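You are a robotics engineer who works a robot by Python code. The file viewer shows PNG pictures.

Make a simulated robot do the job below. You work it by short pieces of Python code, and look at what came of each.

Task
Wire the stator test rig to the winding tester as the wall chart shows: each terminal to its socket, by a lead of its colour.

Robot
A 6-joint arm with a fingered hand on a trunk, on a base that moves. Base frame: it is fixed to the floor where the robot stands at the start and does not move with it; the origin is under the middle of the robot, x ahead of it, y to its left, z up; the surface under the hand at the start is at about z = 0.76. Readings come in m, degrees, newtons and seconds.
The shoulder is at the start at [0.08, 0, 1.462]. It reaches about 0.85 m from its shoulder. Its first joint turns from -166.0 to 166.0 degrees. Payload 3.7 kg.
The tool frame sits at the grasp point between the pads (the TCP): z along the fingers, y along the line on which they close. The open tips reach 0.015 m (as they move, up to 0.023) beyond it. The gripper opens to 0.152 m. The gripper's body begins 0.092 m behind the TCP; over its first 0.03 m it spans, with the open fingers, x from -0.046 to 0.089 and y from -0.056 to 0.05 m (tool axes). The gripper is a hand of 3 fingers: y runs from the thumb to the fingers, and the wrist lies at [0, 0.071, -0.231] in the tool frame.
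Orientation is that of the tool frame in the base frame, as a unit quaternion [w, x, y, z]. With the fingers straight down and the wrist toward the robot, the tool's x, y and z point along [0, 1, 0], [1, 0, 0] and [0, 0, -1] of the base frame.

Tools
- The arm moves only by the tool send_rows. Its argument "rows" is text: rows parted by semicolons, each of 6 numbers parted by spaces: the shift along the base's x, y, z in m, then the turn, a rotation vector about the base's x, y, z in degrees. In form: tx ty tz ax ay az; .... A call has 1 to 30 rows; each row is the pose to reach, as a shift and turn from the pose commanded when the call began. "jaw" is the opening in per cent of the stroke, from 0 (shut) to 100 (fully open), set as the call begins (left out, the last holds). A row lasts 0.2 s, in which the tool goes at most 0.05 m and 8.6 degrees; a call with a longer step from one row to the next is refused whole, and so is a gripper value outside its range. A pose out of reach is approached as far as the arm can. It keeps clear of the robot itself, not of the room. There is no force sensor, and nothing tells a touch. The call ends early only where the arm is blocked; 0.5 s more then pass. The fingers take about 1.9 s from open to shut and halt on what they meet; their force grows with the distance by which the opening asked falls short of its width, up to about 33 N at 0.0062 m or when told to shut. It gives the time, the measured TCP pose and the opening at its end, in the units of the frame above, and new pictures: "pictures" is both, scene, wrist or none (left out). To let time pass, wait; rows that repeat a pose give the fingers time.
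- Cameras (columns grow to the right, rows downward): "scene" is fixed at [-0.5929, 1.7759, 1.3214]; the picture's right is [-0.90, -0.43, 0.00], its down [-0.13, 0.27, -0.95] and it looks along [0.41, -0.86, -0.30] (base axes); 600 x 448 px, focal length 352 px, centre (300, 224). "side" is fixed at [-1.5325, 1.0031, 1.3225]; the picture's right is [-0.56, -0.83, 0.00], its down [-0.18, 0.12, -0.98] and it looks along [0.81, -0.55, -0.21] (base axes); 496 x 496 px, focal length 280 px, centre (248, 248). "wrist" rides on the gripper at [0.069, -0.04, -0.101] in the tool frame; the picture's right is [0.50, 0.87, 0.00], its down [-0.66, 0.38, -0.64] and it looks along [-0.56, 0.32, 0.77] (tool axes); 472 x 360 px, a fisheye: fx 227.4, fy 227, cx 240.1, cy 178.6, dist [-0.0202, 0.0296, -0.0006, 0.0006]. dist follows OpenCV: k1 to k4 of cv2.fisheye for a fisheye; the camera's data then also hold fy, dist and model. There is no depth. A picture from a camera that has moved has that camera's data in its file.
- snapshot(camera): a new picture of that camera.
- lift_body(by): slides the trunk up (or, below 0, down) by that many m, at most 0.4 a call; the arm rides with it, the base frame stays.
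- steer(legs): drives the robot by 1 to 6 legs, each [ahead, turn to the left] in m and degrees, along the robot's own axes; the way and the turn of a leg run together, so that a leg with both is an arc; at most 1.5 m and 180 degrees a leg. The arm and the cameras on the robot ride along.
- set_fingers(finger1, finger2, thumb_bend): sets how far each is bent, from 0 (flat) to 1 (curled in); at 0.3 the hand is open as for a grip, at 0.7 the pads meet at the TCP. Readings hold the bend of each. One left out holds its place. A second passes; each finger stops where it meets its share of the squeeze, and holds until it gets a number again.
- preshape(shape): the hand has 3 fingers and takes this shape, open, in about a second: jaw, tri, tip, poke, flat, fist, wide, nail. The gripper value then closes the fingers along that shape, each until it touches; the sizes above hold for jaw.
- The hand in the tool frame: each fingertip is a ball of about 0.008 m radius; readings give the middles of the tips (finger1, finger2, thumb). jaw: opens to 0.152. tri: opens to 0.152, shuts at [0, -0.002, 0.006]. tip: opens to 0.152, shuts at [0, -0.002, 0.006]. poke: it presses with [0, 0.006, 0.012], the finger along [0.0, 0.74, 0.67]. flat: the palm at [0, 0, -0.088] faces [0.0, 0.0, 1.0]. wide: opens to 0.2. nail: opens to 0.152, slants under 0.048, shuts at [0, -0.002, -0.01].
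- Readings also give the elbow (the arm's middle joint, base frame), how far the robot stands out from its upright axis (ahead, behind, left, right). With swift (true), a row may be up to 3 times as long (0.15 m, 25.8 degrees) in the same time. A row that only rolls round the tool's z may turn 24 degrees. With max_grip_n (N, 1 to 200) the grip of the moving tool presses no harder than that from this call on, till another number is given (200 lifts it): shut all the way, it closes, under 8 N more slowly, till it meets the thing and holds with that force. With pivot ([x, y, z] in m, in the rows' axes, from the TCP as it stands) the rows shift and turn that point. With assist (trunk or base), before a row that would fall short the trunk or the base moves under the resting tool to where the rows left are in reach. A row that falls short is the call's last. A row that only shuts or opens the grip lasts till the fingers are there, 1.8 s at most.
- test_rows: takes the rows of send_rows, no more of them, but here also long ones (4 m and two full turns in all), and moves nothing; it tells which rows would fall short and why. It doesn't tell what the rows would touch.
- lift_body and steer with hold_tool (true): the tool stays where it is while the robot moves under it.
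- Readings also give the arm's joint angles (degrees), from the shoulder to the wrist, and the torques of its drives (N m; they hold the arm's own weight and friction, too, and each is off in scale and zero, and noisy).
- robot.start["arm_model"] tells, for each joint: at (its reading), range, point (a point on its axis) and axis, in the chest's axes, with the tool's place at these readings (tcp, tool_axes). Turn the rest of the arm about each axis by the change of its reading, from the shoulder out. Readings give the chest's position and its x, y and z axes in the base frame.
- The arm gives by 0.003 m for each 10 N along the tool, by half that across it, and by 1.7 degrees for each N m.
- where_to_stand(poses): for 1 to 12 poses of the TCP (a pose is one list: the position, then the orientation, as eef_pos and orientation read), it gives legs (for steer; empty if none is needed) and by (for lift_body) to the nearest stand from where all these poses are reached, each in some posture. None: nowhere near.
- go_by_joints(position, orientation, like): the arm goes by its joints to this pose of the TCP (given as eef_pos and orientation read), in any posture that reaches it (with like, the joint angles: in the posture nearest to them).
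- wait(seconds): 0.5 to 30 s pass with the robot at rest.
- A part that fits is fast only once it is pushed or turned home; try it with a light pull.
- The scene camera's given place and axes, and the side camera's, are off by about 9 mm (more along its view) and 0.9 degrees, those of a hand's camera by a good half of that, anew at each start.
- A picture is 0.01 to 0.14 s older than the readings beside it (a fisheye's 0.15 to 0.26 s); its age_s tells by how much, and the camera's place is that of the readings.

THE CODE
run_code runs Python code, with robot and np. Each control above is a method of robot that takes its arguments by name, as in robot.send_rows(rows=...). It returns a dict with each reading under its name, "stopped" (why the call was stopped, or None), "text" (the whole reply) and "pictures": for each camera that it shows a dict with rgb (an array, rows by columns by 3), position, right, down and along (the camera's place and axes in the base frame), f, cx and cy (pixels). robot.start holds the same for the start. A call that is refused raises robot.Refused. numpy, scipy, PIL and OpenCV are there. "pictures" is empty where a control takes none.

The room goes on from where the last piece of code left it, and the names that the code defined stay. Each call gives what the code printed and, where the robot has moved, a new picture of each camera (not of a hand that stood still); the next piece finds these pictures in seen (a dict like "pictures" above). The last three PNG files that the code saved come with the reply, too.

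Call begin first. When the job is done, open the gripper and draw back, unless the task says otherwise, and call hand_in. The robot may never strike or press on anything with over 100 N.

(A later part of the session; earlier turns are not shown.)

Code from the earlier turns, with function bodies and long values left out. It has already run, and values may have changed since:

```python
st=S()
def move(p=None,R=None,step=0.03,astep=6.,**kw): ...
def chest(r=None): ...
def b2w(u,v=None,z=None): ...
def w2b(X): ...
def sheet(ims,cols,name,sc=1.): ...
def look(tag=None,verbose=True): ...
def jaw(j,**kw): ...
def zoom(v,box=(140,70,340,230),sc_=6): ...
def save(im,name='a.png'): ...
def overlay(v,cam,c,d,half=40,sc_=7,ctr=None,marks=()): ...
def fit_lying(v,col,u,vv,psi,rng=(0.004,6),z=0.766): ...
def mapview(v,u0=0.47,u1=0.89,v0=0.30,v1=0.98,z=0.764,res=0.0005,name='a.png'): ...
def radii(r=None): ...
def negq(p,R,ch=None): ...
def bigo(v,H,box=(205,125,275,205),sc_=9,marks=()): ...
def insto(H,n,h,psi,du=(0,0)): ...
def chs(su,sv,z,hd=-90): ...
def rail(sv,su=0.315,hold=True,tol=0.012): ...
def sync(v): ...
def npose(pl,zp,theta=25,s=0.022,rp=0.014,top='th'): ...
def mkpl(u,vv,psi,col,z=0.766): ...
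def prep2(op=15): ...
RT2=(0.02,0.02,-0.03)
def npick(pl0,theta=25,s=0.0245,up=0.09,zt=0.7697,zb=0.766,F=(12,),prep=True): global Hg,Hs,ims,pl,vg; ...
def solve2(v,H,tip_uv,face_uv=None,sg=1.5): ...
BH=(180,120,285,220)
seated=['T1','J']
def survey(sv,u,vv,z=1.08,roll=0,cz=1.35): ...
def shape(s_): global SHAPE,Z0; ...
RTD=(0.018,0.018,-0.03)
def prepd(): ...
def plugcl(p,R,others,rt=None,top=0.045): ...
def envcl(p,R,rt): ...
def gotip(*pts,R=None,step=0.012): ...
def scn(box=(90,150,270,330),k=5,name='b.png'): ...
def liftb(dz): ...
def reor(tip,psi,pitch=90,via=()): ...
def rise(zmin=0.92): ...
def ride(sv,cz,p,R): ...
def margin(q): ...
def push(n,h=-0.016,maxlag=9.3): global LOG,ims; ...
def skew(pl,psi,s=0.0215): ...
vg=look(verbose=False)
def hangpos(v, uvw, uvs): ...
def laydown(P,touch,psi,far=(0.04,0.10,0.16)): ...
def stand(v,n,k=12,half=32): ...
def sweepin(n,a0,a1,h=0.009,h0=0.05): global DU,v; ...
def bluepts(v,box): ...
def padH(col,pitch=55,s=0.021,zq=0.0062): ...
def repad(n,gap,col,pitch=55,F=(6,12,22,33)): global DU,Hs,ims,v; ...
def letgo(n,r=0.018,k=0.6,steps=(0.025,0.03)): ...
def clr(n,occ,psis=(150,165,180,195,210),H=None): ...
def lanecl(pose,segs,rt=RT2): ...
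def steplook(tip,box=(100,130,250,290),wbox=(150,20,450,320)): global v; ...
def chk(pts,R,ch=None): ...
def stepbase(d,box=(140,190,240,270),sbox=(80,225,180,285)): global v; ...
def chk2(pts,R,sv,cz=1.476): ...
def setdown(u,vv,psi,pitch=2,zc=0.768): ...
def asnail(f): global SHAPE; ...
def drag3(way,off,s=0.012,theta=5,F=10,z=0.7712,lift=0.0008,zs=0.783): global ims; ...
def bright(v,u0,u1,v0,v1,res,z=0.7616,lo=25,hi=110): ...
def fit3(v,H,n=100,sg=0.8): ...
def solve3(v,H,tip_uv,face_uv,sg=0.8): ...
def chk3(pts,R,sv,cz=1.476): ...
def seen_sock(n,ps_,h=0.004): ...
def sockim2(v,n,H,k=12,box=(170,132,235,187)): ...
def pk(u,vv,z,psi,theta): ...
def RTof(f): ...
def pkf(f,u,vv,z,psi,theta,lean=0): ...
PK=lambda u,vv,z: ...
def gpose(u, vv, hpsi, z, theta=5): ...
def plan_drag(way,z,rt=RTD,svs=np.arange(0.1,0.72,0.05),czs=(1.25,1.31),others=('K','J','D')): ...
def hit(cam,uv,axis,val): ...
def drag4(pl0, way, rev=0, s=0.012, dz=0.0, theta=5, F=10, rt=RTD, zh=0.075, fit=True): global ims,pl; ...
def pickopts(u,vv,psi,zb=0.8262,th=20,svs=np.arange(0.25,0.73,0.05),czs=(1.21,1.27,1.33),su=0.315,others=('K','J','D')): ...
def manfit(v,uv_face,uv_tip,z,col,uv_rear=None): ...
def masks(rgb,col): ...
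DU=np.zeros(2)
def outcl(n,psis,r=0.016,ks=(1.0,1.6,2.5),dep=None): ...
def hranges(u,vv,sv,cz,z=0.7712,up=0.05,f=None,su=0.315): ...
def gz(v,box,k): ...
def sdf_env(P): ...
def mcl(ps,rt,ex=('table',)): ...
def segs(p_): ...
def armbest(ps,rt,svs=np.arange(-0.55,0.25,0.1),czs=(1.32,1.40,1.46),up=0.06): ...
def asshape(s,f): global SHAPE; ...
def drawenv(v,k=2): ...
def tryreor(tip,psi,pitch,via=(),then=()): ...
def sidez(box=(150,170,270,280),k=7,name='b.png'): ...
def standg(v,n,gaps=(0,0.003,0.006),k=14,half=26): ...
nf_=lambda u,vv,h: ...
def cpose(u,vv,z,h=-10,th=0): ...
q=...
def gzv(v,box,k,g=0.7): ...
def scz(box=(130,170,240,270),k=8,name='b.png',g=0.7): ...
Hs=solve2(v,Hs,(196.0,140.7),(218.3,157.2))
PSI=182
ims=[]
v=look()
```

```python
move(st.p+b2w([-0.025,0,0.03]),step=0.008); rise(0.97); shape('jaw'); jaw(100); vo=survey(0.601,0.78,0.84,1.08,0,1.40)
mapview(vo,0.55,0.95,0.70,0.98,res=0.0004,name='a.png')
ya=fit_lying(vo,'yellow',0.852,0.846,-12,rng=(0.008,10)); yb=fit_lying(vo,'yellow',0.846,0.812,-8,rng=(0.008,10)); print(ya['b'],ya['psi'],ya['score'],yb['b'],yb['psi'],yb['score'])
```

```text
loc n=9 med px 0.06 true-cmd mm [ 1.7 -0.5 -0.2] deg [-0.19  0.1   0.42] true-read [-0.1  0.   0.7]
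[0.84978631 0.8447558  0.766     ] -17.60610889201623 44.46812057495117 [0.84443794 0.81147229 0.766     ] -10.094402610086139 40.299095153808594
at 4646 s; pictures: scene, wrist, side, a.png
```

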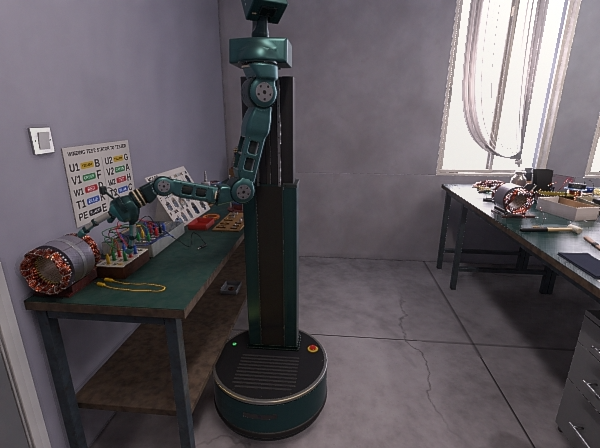

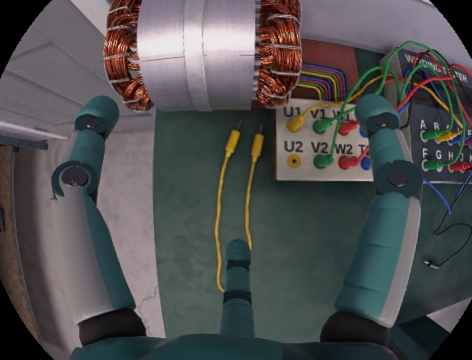

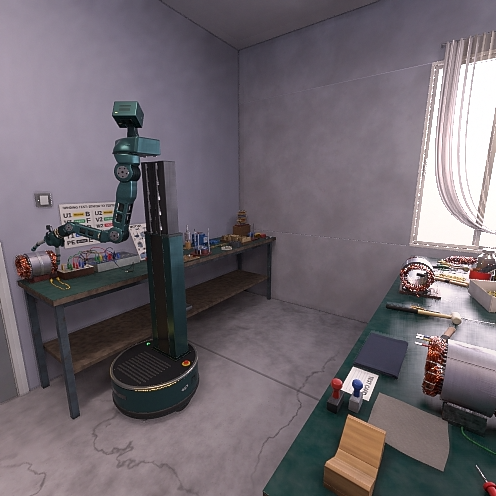

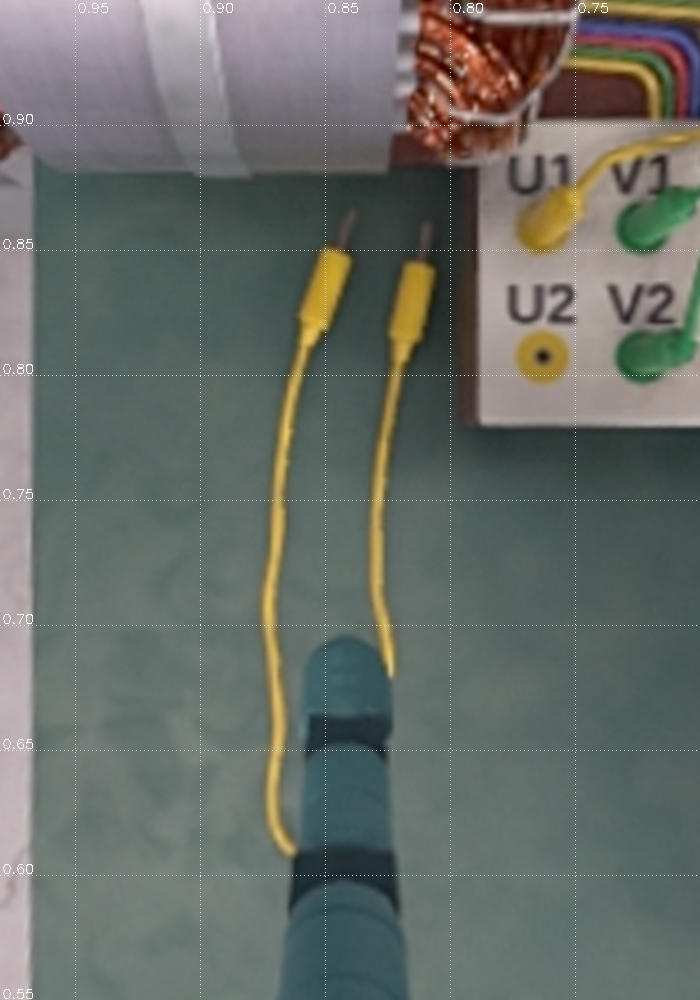

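```python
oth=segs(yb)
for th in (21,25,30):
    pp=npose(ya,0.7697,th,0.022); print('nail',th,asnail(lambda: (envcl(*pp,RT2),lanecl(pp,oth),{k:x for k,x in plugcl(*pp,('U1','V2'),RT2).items()})),[None if (q:=negq(*pp,chs(0.312,sv,1.35,90))) is None else round(margin(q)) for sv in (0.55,0.6,0.66,0.72)])
for s_ in (0.012,0.02,0.026):
  for rev in (0,15,30):
    for th in (5,15,25):
        pp=gpose(*w2b(ya['c']-ya['d']*s_)[:2],ya['psi']+rev,0.7712,th); print('drag',s_,rev,th,envcl(*pp,RTD),min(lanecl(pp,oth,RTD)),min(plugcl(*pp,('U1','V2'),RTD).values()),[None if (q:=negq(*pp,chs(0.312,sv,1.31,90))) is None else round(margin(q)) for sv in (0.6,0.66,0.72)])
```

```text
nail 21 ({'table': 0, 'rig': -2, 'cradle': 11, 'stator': 4}, [np.float64(-2.8), np.float64(-4.9), np.float64(23.4), np.float64(-1.5)], {'U1': np.float64(16.0), 'V2': np.float64(22.9)}) [None, None, 29, 46]
nail 25 ({'table': -1, 'rig': -2, 'cradle': 13, 'stator': 8}, [np.float64(-3.1), np.float64(-5.7), np.float64(23.3), np.float64(-2.5)], {'U1': np.float64(22.5), 'V2': np.float64(23.9)}) [None, None, 28, 46]
nail 30 ({'table': -1, 'rig': 0, 'cradle': 17, 'stator': 13}, [np.float64(-3.4), np.float64(-6.7), np.float64(23.2), np.float64(-3.7)], {'U1': np.float64(30.7), 'V2': np.float64(26.3)}) [None, None, 23, 44]
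drag 0.012 0 5 {'table': 3, 'rig': 0, 'cradle': 12, 'stator': -25} 1.9 12.3 [None, 44, 39]
drag 0.012 0 15 {'table': 2, 'rig': 2, 'cradle': 17, 'stator': -10} 0.7 19.1 [33, 52, 47]
drag 0.012 0 25 {'table': 2, 'rig': 4, 'cradle': 18, 'stator': 2} -1.1 31.2 [36, 54, 60]
drag 0.012 15 5 {'table': 3, 'rig': -7, 'cradle': 11, 'stator': -27} 0.7 18.9 [34, 28, 18]
drag 0.012 15 15 {'table': 2, 'rig': -8, 'cradle': 17, 'stator': -11} -0.8 16.3 [48, 36, 24]
drag 0.012 15 25 {'table': 2, 'rig': -8, 'cradle': 22, 'stator': 2} -2.8 21.0 [52, 49, 37]
drag 0.012 30 5 {'table': 3, 'rig': -11, 'cradle': 11, 'stator': -26} 0.4 14.5 [16, 4, None]
drag 0.012 30 15 {'table': 2, 'rig': -14, 'cradle': 17, 'stator': -12} -1.2 18.4 [21, 8, None]
drag 0.012 30 25 {'table': 2, 'rig': -16, 'cradle': 20, 'stator': 2} -3.4 17.1 [34, 16, None]
drag 0.02 0 5 {'table': 3, 'rig': 2, 'cradle': 14, 'stator': -18} 2.7 11.8 [25, 47, 39]
drag 0.02 0 15 {'table': 2, 'rig': 4, 'cradle': 21, 'stator': -2} 1.9 22.4 [37, 55, 47]
drag 0.02 0 25 {'table': 2, 'rig': 6, 'cradle': 26, 'stator': 9} 1.0 35.3 [39, 56, 60]
drag 0.02 15 5 {'table': 3, 'rig': -5, 'cradle': 13, 'stator': -19} 1.2 15.3 [39, 28, 18]
drag 0.02 15 15 {'table': 2, 'rig': -6, 'cradle': 20, 'stator': -3} -0.3 16.6 [48, 36, 24]
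drag 0.02 15 25 {'table': 2, 'rig': -5, 'cradle': 28, 'stator': 9} -2.3 24.7 [54, 49, 37]
drag 0.02 30 5 {'table': 3, 'rig': -9, 'cradle': 13, 'stator': -20} 1.0 21.5 [16, 5, None]
drag 0.02 30 15 {'table': 2, 'rig': -12, 'cradle': 21, 'stator': -12} -0.8 19.4 [22, 8, None]
drag 0.02 30 25 {'table': 2, 'rig': -14, 'cradle': 27, 'stator': 6} -3.0 17.9 [34, 17, None]
drag 0.026 0 5 {'table': 3, 'rig': 4, 'cradle': 17, 'stator': -12} 4.5 12.5 [30, 48, 39]
drag 0.026 0 15 {'table': 2, 'rig': 6, 'cradle': 24, 'stator': 3} 4.2 25.5 [40, 56, 47]
drag 0.026 0 25 {'table': 2, 'rig': 8, 'stator': 15} 3.0 37.0 [41, 58, 59]
drag 0.026 15 5 {'table': 3, 'rig': -4, 'cradle': 16, 'stator': -14} 1.8 13.5 [40, 28, 18]
drag 0.026 15 15 {'table': 2, 'rig': -4, 'cradle': 24, 'stator': 3} 0.6 17.8 [48, 36, 25]
drag 0.026 15 25 {'table': 2, 'rig': -4, 'stator': 15} -0.8 28.1 [56, 49, 37]
drag 0.026 30 5 {'table': 3, 'rig': -8, 'cradle': 16, 'stator': -21} 1.5 24.1 [16, 5, None]
drag 0.026 30 15 {'table': 2, 'rig': -11, 'cradle': 24, 'stator': -10} -0.5 18.4 [22, 9, None]
drag 0.026 30 25 {'table': 2, 'rig': -12, 'stator': 11} -2.7 19.5 [34, 17, None]
    dp=(-(P[:,0]-0.805)*1.72+(P[:,2]-0.76))/1.99; out['mchart']=np.max([dp,P[:,1]-0.247,P[:,2]-1.03,-0.19-P[:,1]],0)
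    return out
at 4646 s; pictures: none, as the robot has not moved
```

```python
prepd(); g0=w2b(ya['c']-ya['d']*0.021)
ride(0.70,1.31,*gpose(g0[0],g0[1],ya['psi']-3,0.8712,25))
for zz in (0.87,0.84,0.81,0.79,0.7712): print(envcl(*gpose(g0[0],g0[1],ya['psi']-3,zz,25),RTD))
```

```text
base {'u': 0.314, 'v': 0.621, 'hd': 90.6, 'su': 0.311, 'sv': 0.699, 'z': 1.311}
{'stator': 17}
{'stator': 10}
{'rig': 18, 'stator': 5}
{'table': 21, 'rig': 12, 'cradle': 26, 'stator': 6}
{'table': 2, 'rig': 9, 'cradle': 26, 'stator': 11}
at 4670 s; pictures: scene, wrist, side
```

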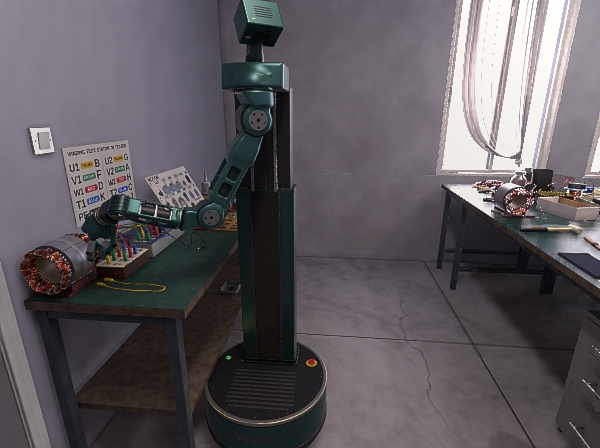

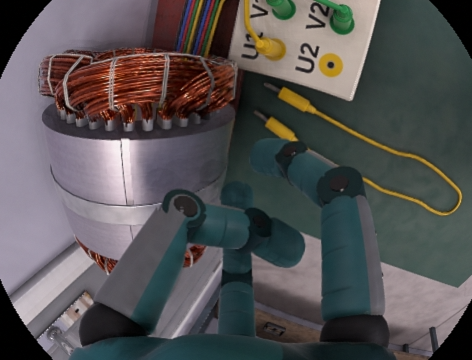

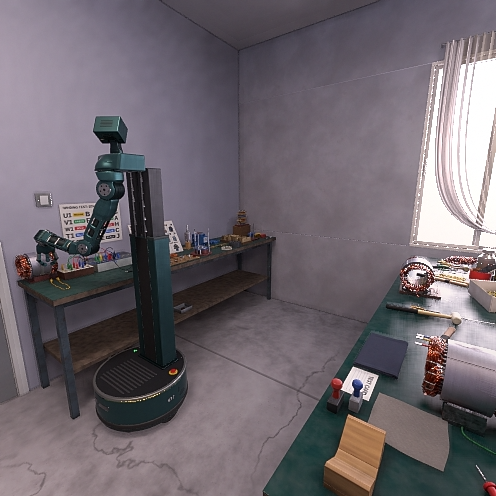

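```python
v=look(); sync(v); ya=fit_lying(v,'yellow',ya['b'][0],ya['b'][1],ya['psi'],rng=(0.003,5)); print(ya['b'],ya['psi'])
g0=w2b(ya['c']-ya['d']*0.023)
for zz in (0.84,0.81,0.79,0.7712): print(envcl(*gpose(g0[0],g0[1],ya['psi']-2,zz,29),RTD))
drag4(ya,[(0.815,0.865,-17),(0.79,0.888,-14)],rev=-2,s=0.023,theta=29); v=look(); sync(v)
```

```text
loc n=3 med px 0.03 true-cmd mm [1.2 0.4 0.5] deg [-0.07  0.02  0.17] true-read [ 1.5 -0.3  0.3]
[0.84993378 0.84469283 0.766     ] -14.138576320558418
{'stator': 16}
{'rig': 16, 'stator': 10}
{'table': 20, 'rig': 7, 'cradle': 29, 'stator': 12}
{'table': 2, 'rig': 5, 'cradle': 29, 'stator': 16}
{'margin': np.float64(51.2), 'jump': np.float64(5.7), 'q': array([  54.,   16.,    0.,   72.,  -65.,  -52., -104.]), 'cl': {'arm': (0.136, 'table'), 'fing': (0.002, 'table'), 'body': (0.043, 'stator')}}
plug [0.8495 0.8457 0.766 ] -18.4 29 2
[(13.3, 8.3), (12.5, 8.0)]
[(14.4, 8.9), (10.6, 7.2)]
loc n=0  true-cmd mm [-0.9 -1.   0.7] deg [ 0.08 -0.25 -0.1 ] true-read [0. 0. 0.]
at 4684 s; pictures: scene, wrist, side, b.png
```

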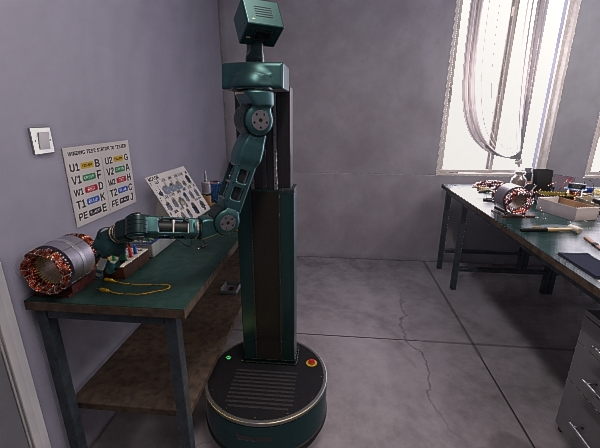

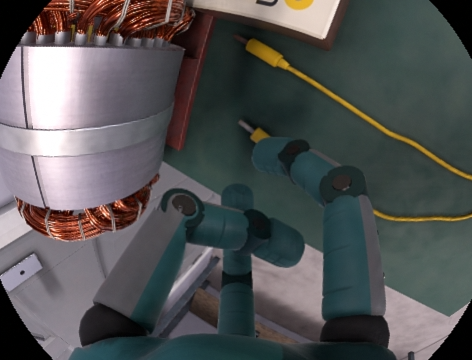

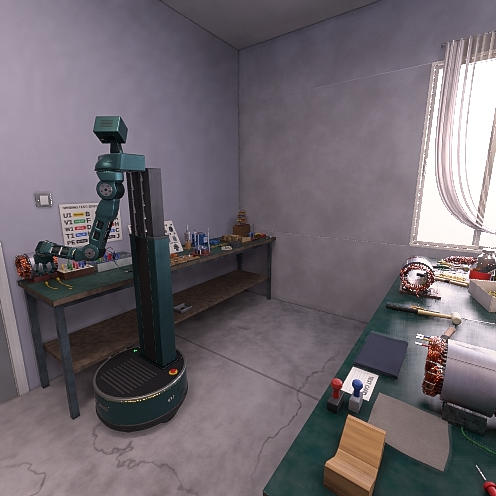

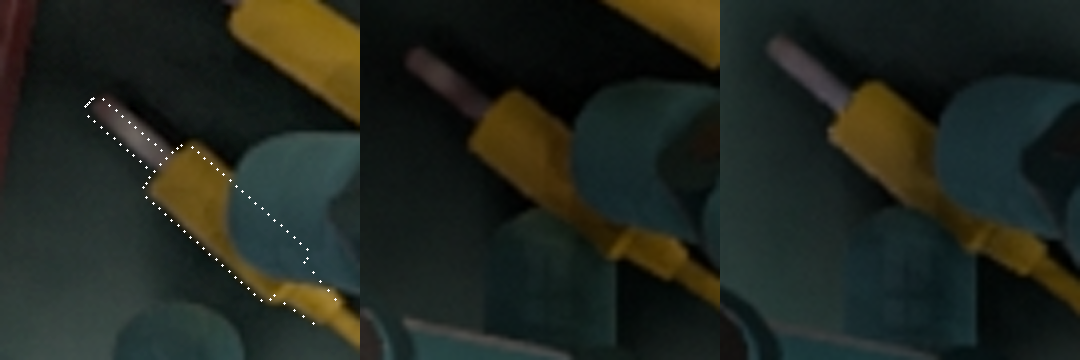

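```python
move(st.p+b2w([-0.04,0.02,0.05]),step=0.012); prep2(); v=look(); sync(v)
pl=fit_lying(v,'yellow',0.813,0.883,-14,rng=(0.008,12)); print(pl['b'],pl['psi'],pl['score']); save(overlay(v,v['cam'],pl['c'],pl['d'],45,5),'b.png')
mapview(v,0.58,0.90,0.76,0.98,res=0.0004,name='a.png')
pp=npose(pl,0.7697,21,0.022); print(envcl(*pp,RT2),lanecl(pp,oth),[None if (q:=negq(*pp,chs(0.312,0.70,cz,90))) is None else round(margin(q)) for cz in (1.31,1.35)])
```

```text
loc n=0  true-cmd mm [-0.9  0.6 -2.2] deg [0. 0. 0.] true-read [0. 0. 0.]
[0.81140209 0.88249787 0.766     ] -11.698472730156901 48.34258270263672
{'table': 0} [np.float64(45.1), np.float64(39.6), np.float64(72.6), np.float64(17.5)] [58, 54]
at 4693 s; pictures: scene, wrist, side, b.png, a.png
```

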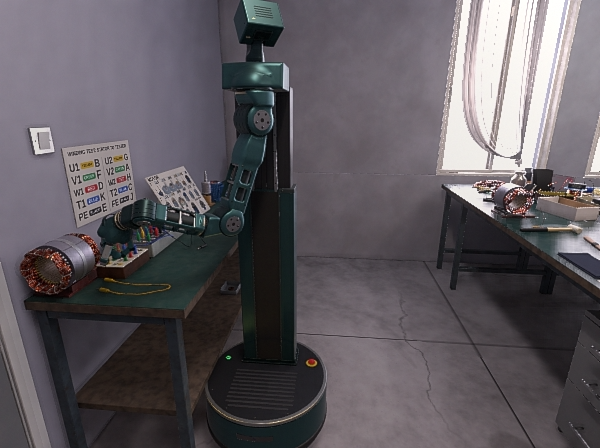

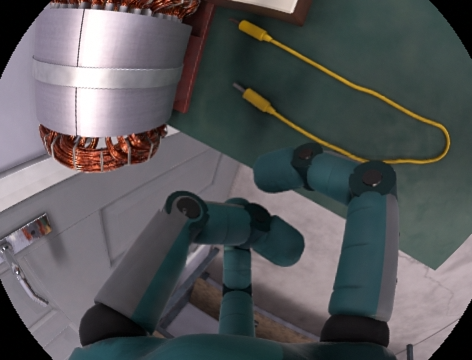

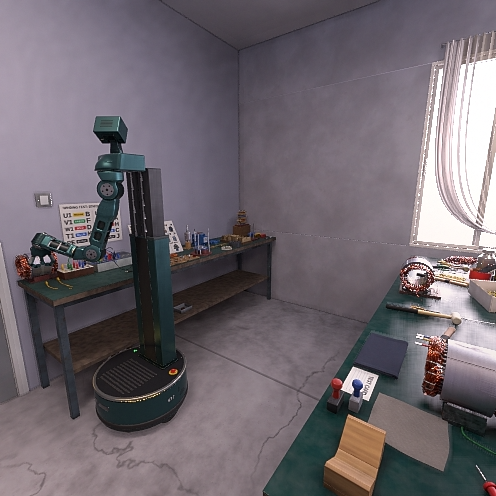

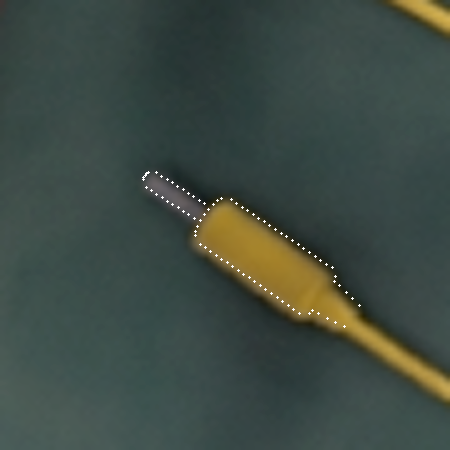

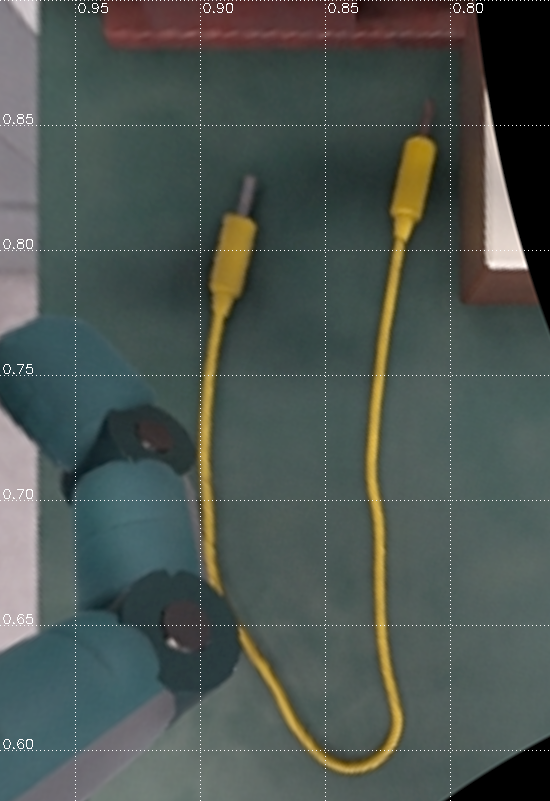

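```python
pl=mkpl(0.8132,0.8835,-11,'yellow'); npick(pl,theta=21,s=0.022,up=0.08,zt=0.7694); print(Hs['x'].round(1))
```

```text
{'margin': np.float64(40.4), 'jump': np.float64(3.7), 'q': array([  58.,   19.,    0.,   68.,  -52.,  -49., -115.]), 'cl': {'arm': (0.142, 'table'), 'fing': (0.002, 'table'), 'body': (0.051, 'stator')}}
plug [0.813  0.8837 0.766 ] -14.3 30 nf 0
offset [-0.1 -1.1  1.5] plug [0.813  0.8823 0.766 ] -11.7 37
lag 1.4 torque -1.8
 close 8 [(18.1, -9.8), (17.5, -8.9)]
 close 10 [(14.8, -8.8), (14.9, -9.7)]
 close 12 [(13.1, -7.1), (14.7, -6.2)]
on table [-4.2  3.2 23.2 69.1 -1. ] 35
[(11.6, -1.0), (11.9, -0.6), (-30.6, -40.4)]
held [-17.2   0.1  28.9  65.9  -1.6] 25 [(11.6, -1.0), (11.9, -0.6)]
[-17.2   0.1  28.9  65.9  -1.6]
at 4716 s; pictures: scene, wrist, side, b.png, a.png
```

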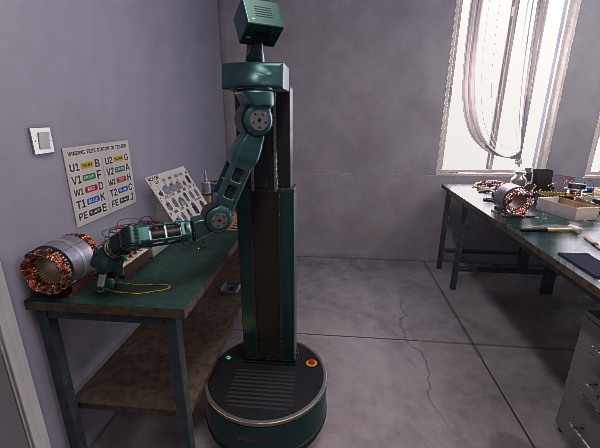

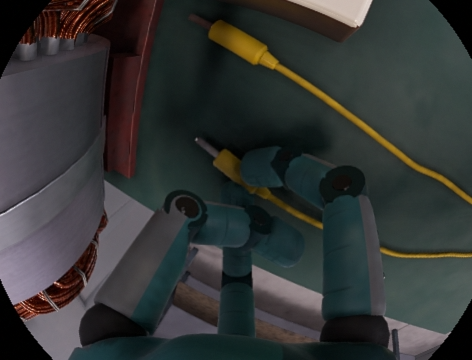

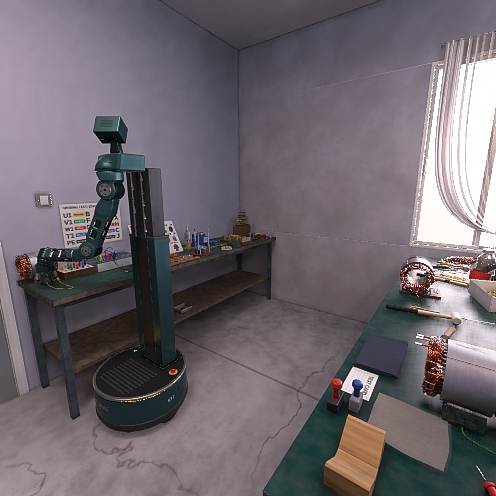

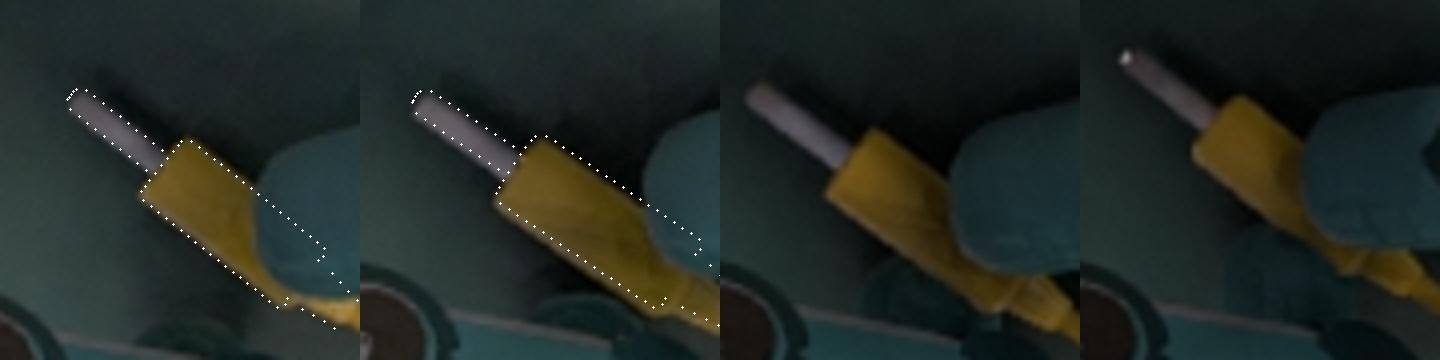

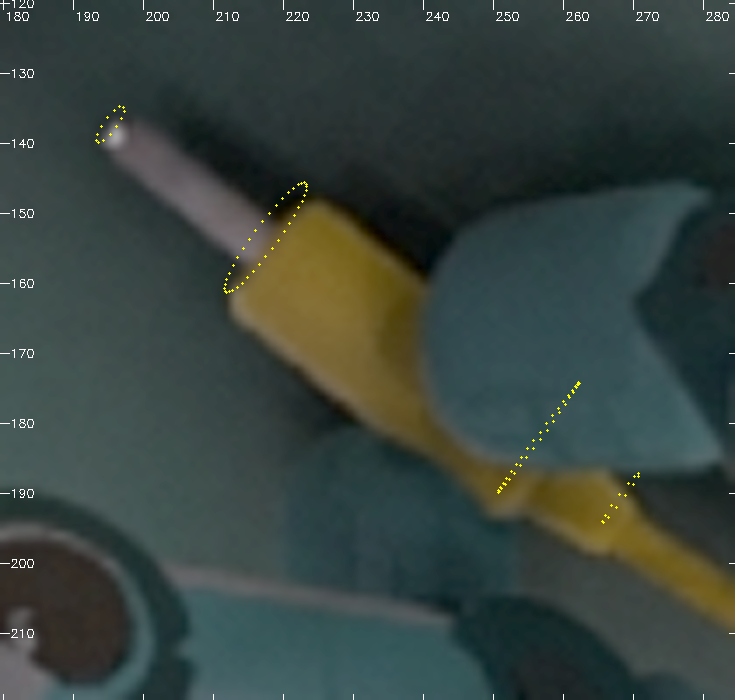

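```python
Hs=solve2(vg,dict(Hs,x=np.array([-13,0,27.5,63,-1.0])),(196.4,138.8),(218.4,156.0)); save(bigo(vg,Hs,BH,7),'a.png')
gotip((0.80,0.88,0.83),(0.74,0.87,0.87)); liftb(1.477-chest()[0][2])
for ps_,t in ((-40,(0.68,0.80,1.10)),(-55,(0.66,0.78,1.10)),(-70,(0.64,0.76,1.10))):
    print(ps_,tryreor(t,ps_,-10,then=((t[0],t[1]-0.06,1.335),)))
v=look(verbose=False); scn((60,170,240,320),5)
```

```text
held [-13.2   0.2  28.1  62.6  -1.2]
[0.74 0.87 0.87] [  51.    7.    0.  112.  -45.  -76. -135.] [(11.6, -1.0), (11.9, -0.6)]
chest 1.477 [0.74  0.87  1.034] [(11.6, -1.0), (11.9, -0.6)]
-40 {'margin': np.float64(-5.9), 'jump': np.float64(4.7), 'q': array([  45.,   35.,    0.,  141.,  -86., -102., -178.]), 'cl': {'arm': (0.341, 'table'), 'fing': (0.231, 'stator'), 'body': (0.293, 'stator')}}
-55 {'margin': np.float64(-0.2), 'jump': np.float64(4.8), 'q': array([  46.,   37.,    0.,  134.,  -99., -104., -172.]), 'cl': {'arm': (0.341, 'table'), 'fing': (0.23, 'stator'), 'body': (0.292, 'stator')}}
-70 no ik
at 4723 s; pictures: scene, wrist, side, a.png, b.png
```

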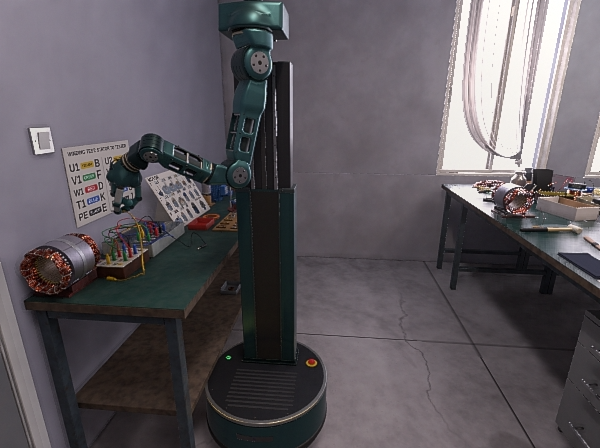

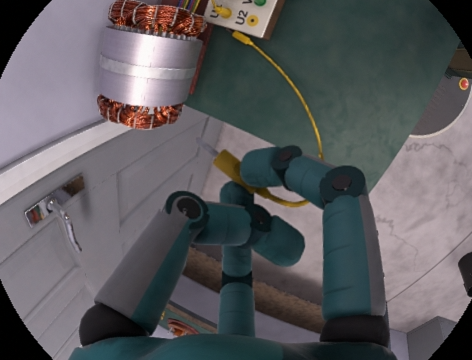

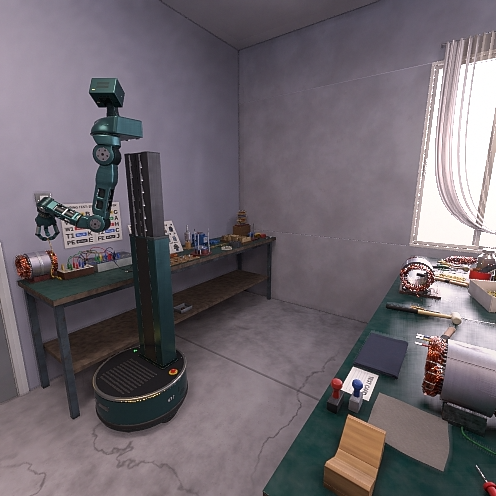

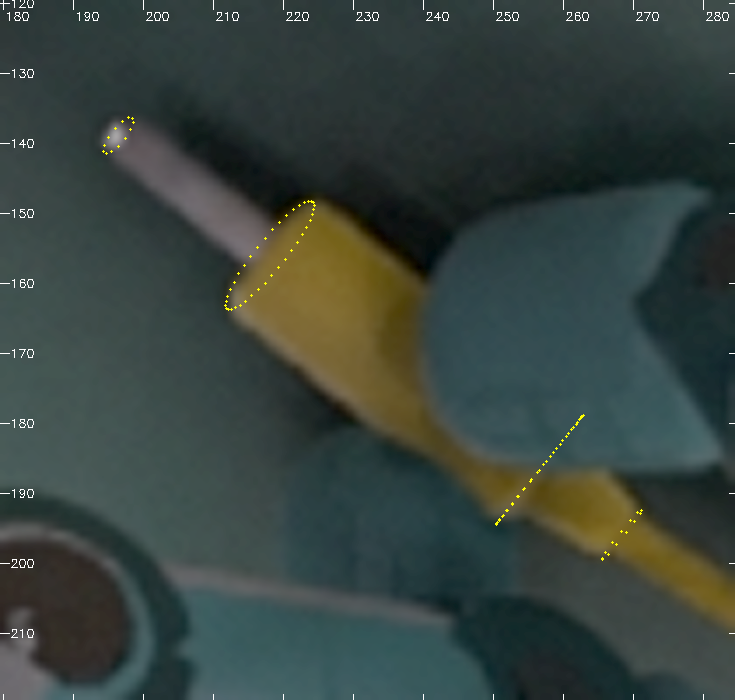

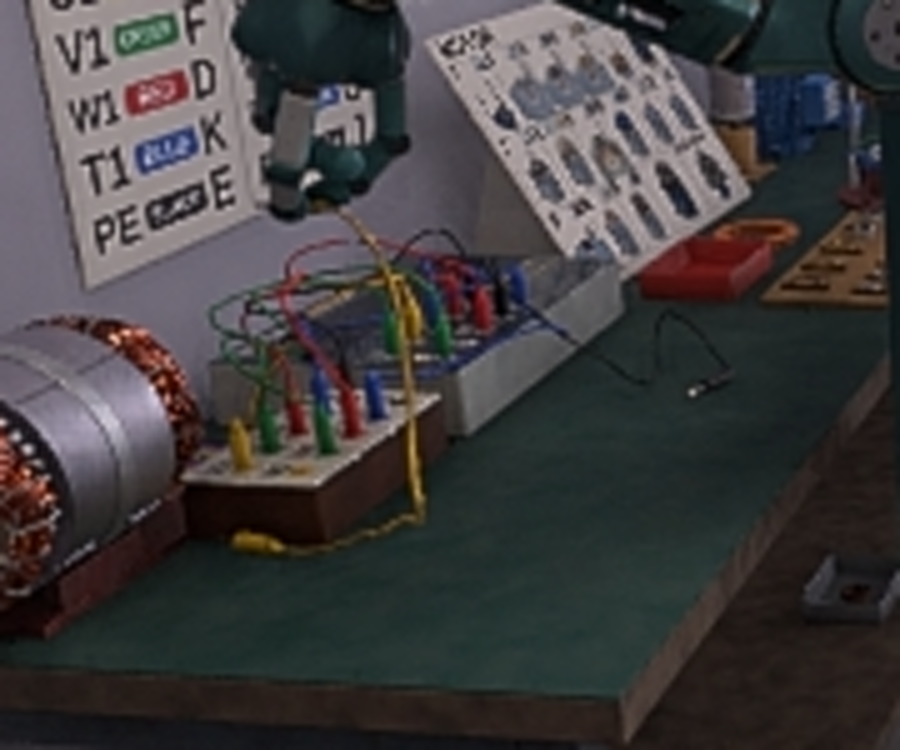

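```python
for ps_ in (-30,-45,-60,-75):
  for pit in (0,15,30):
    d=np.array([np.cos(np.radians(ps_))*np.cos(np.radians(pit)),np.sin(np.radians(ps_))*np.cos(np.radians(pit)),-np.sin(np.radians(pit))])
    pts=[np.array(b)+0.07*d for b in ((0.63,0.84,1.10),(0.63,0.82,1.27),(0.64,0.66,1.32),(0.64,0.55,1.20))]
    tr=tryreor(pts[0],ps_,pit,then=pts[1:]); print(ps_,pit,tr if isinstance(tr,str) or tr is None else (tr['margin'],tr['jump'],tr['q']))
```

```text
-30 0 (np.float64(-67.0), np.float64(222.7), array([109.,  11.,   0., 147., 168.,  91.,   2.]))
-30 15 (np.float64(-80.0), np.float64(251.7), array([111.,  22.,   0., 139., 170., 108.,   1.]))
-30 30 (np.float64(-88.6), np.float64(280.5), array([113.,  29.,   0., 127., 173., 119.,   1.]))
-45 0 (np.float64(-60.6), np.float64(223.7), array([102.,  13.,   0., 144., 147.,  93.,  11.]))
-45 15 (np.float64(-75.9), np.float64(253.6), array([107.,  23.,   0., 137., 155., 109.,   8.]))
-45 30 no ik
-60 0 no ik
-60 15 no ik
-60 30 no ik
-75 0 no ik
-75 15 no ik
-75 30 no ik
at 4723 s; pictures: none, as the robot has not moved
```

```python
print(tryreor((0.72,0.84,0.97),180,90)); reor((0.72,0.84,0.97),180); rail(0.56)
print(tryreor((0.62,0.90,1.08),90,-15,then=((0.61,0.89,1.25),(0.63,0.84,1.345))))
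v=look(verbose=False); scn((60,170,240,320),5)
```

```text
{'margin': np.float64(28.9), 'jump': np.float64(6.0), 'q': array([ 61.,  -6.,   0., 112.,  -9., -86.,  26.]), 'cl': {'arm': (0.34, 'table'), 'fing': (0.192, 'stator'), 'body': (0.22, 'table')}}
[0.72 0.84 0.97] [ 61.  -6.   0. 112.  -9. -86.  26.] [(11.6, -1.0), (11.9, -0.6)]
base {'u': 0.308, 'v': 0.484, 'hd': 90.1, 'su': 0.312, 'sv': 0.559, 'z': 1.476}
{'margin': np.float64(5.4), 'jump': np.float64(3.9), 'q': array([ 83.,  35.,   0., 134.,  80., -96., 167.]), 'cl': {'arm': (0.328, 'wall'), 'fing': (0.197, 'stator'), 'body': (0.251, 'table')}}
at 4734 s; pictures: scene, wrist, side, b.png
```

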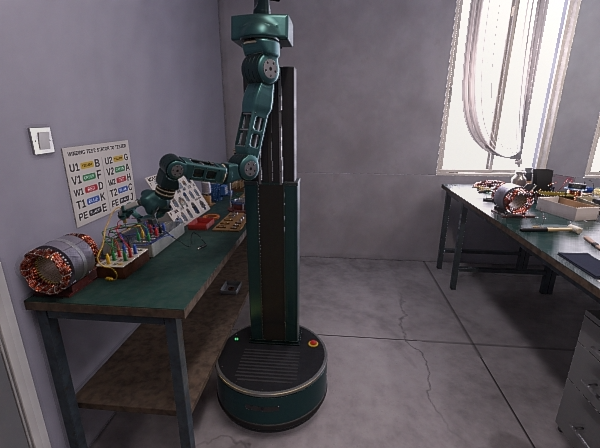

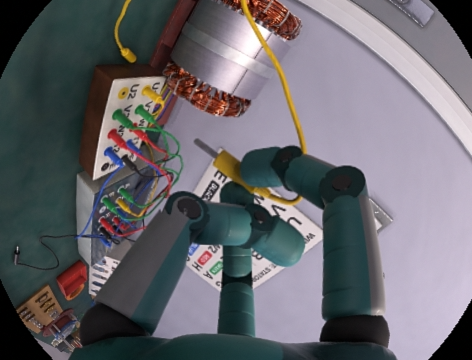

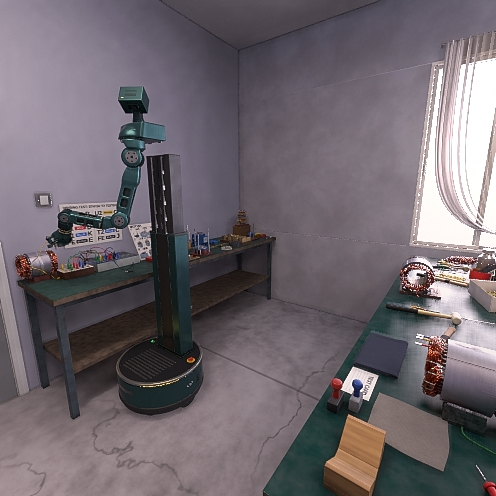

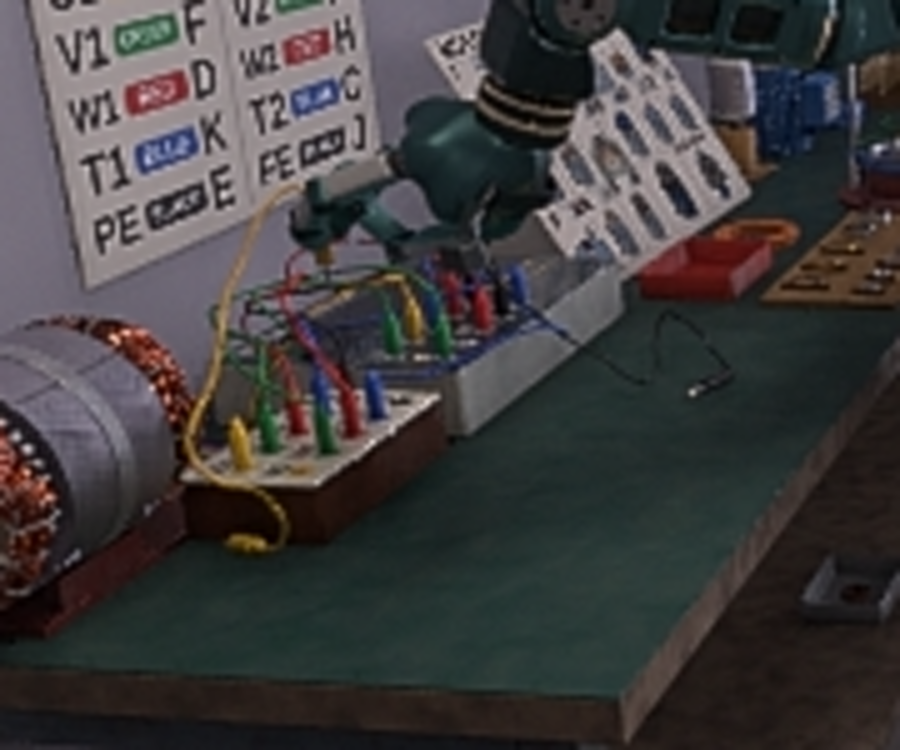

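```python
reor((0.62,0.90,1.08),90,-15); ims=[scz((70,130,230,310),3,None)]
gotip((0.61,0.90,1.20),step=0.007); ims.append(scz((70,130,230,310),3,None))
gotip((0.61,0.89,1.27),(0.63,0.85,1.34),step=0.006); st.r=robot.wait(seconds=2); ims.append(scz((70,130,230,310),3,None)); v=look(verbose=False); sheet(ims,3,'b.png')
```

```text
[0.62 0.9  1.08] [ 72.   4.   0. 108.  75. -75. 113.] [(11.6, -1.0), (11.9, -0.6)]
[0.61 0.9  1.2 ] [ 72.  12.   0. 127.  70. -82. 139.] [(11.6, -1.0), (11.9, -0.6)]
[0.63 0.85 1.34] [ 82.  34.   0. 133.  78. -95. 166.] [(11.6, -1.0), (11.9, -0.6)]
at 4752 s; pictures: scene, wrist, side, b.png
```

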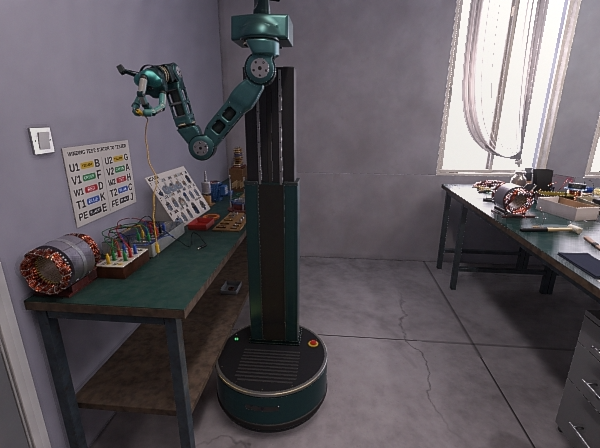

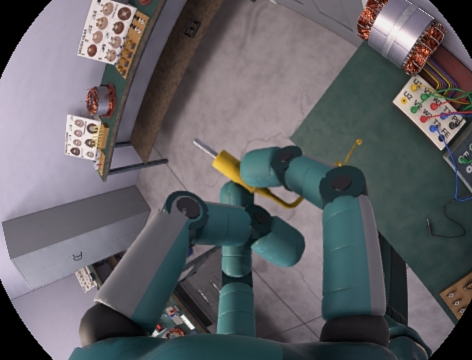

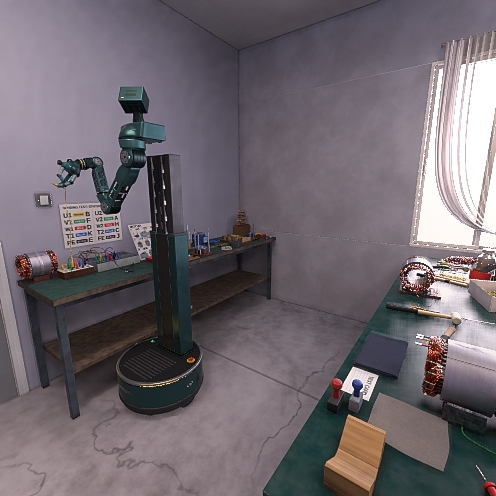

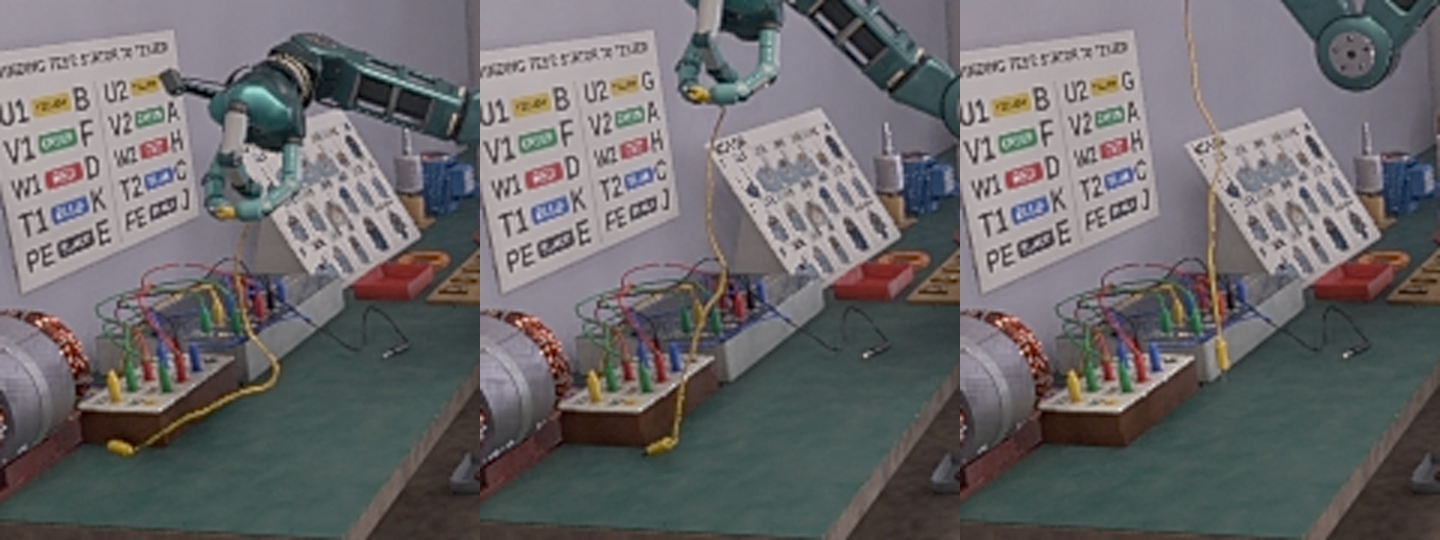

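```python
rail(0.48); st.r=robot.wait(seconds=4); v=look(verbose=False); scn((140,225,175,265),18); save(zoom(v,(335,118,385,168),12),'a.png')
```

```text
base {'u': 0.316, 'v': 0.399, 'hd': 94.1, 'su': 0.314, 'sv': 0.481, 'z': 1.476}
at 4761 s; pictures: scene, wrist, side, b.png, a.png
```

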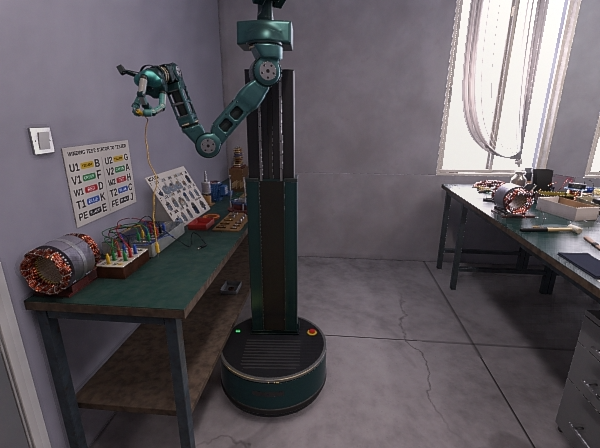

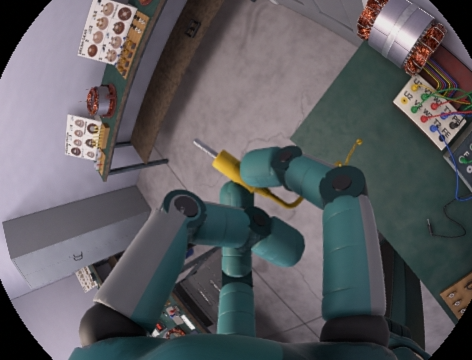

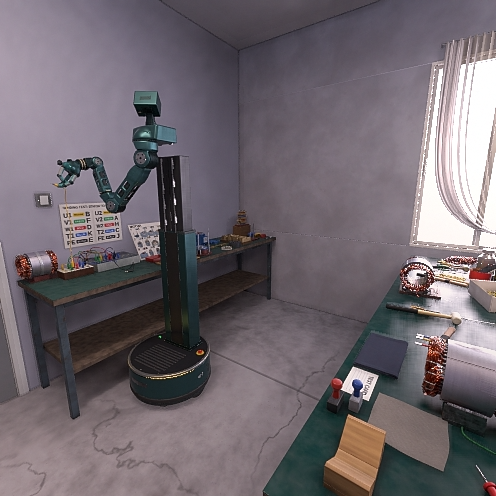

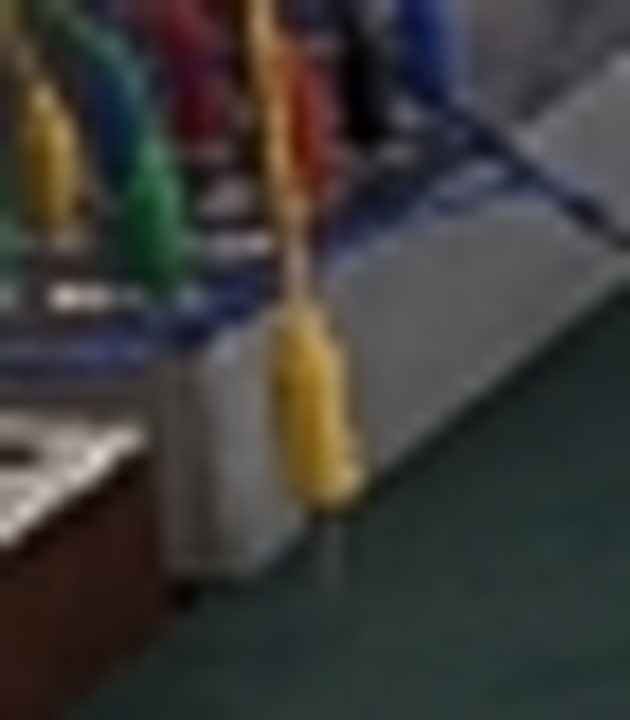

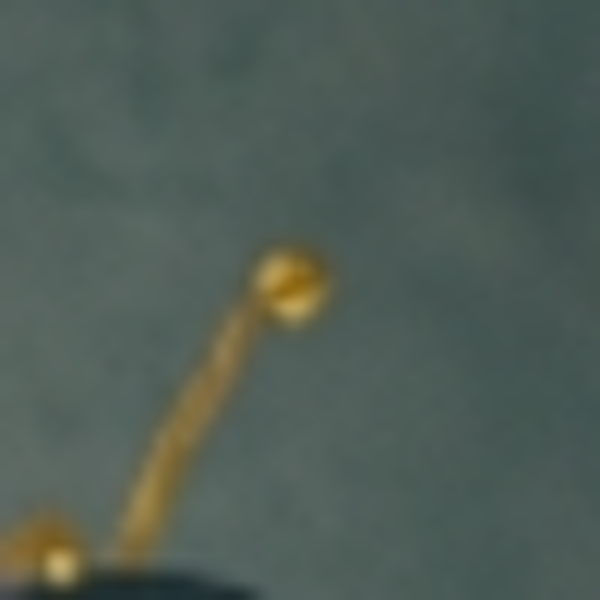

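```python
P=hangpos(v,(335+291/12-0.5,118+285/12-0.5),(140+325/18-0.5,225+503/18-0.5))
laydown(P,(0.64,0.735),88,far=(0.04,0.09,0.13)); v=look(verbose=False); ims=[scz((100,130,260,310),3.5,None)]
liftb(-0.07); print(tryreor((0.79,0.53,0.925),180,90)); reor((0.79,0.53,0.925),180); v=look(); ims.append(scz((100,130,260,310),3.5,None)); sheet(ims,2,'b.png'); save(bigo(v,Hs,BH,7),'a.png')
clr('G',seated,(174,177,180,183,186))
```

```text
face [0.643 0.795 0.868] hang 0.49
[0.626 0.792 1.285] [ 82.  25.   0. 131.  74. -91. 155.] [(11.6, -1.0), (11.9, -0.6)]
[0.621 0.662 1.15 ] [ 106.    7.    0.  120.   90. -102.  124.] [(11.6, -1.0), (11.9, -0.6)]
chest 1.406 [0.621 0.66  1.08 ] [(11.6, -1.0), (11.9, -0.6)]
{'margin': np.float64(10.6), 'jump': np.float64(4.6), 'q': array([ 87.,   2.,   0., 110.,  -1., -89.,   5.]), 'cl': {'arm': (0.268, 'table'), 'fing': (0.125, 'tester'), 'body': (0.17, 'tester')}}
[0.79  0.53  0.925] [ 87.   2.   0. 110.  -1. -89.   5.] [(11.6, -1.0), (11.9, -0.6)]
loc n=3 med px 0.04 true-cmd mm [-0.5  0.1 -0.4] deg [ 0.09  0.16 -0.23] true-read [-0.2 -0.5  0.8]
G 174 {'F': np.float64(1.8), 'H': np.float64(5.8)} {'tester': 11}
G 177 {'F': np.float64(3.5), 'H': np.float64(4.0)} {'tester': 11}
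G 180 {'F': np.float64(5.2), 'H': np.float64(2.3)} {'tester': 11}
G 183 {'F': np.float64(6.9), 'H': np.float64(0.5)} {'tester': 11}
G 186 {'F': np.float64(8.6), 'H': np.float64(-1.2)} {'tester': 10}
at 4781 s; pictures: scene, wrist, side, b.png, a.png
```

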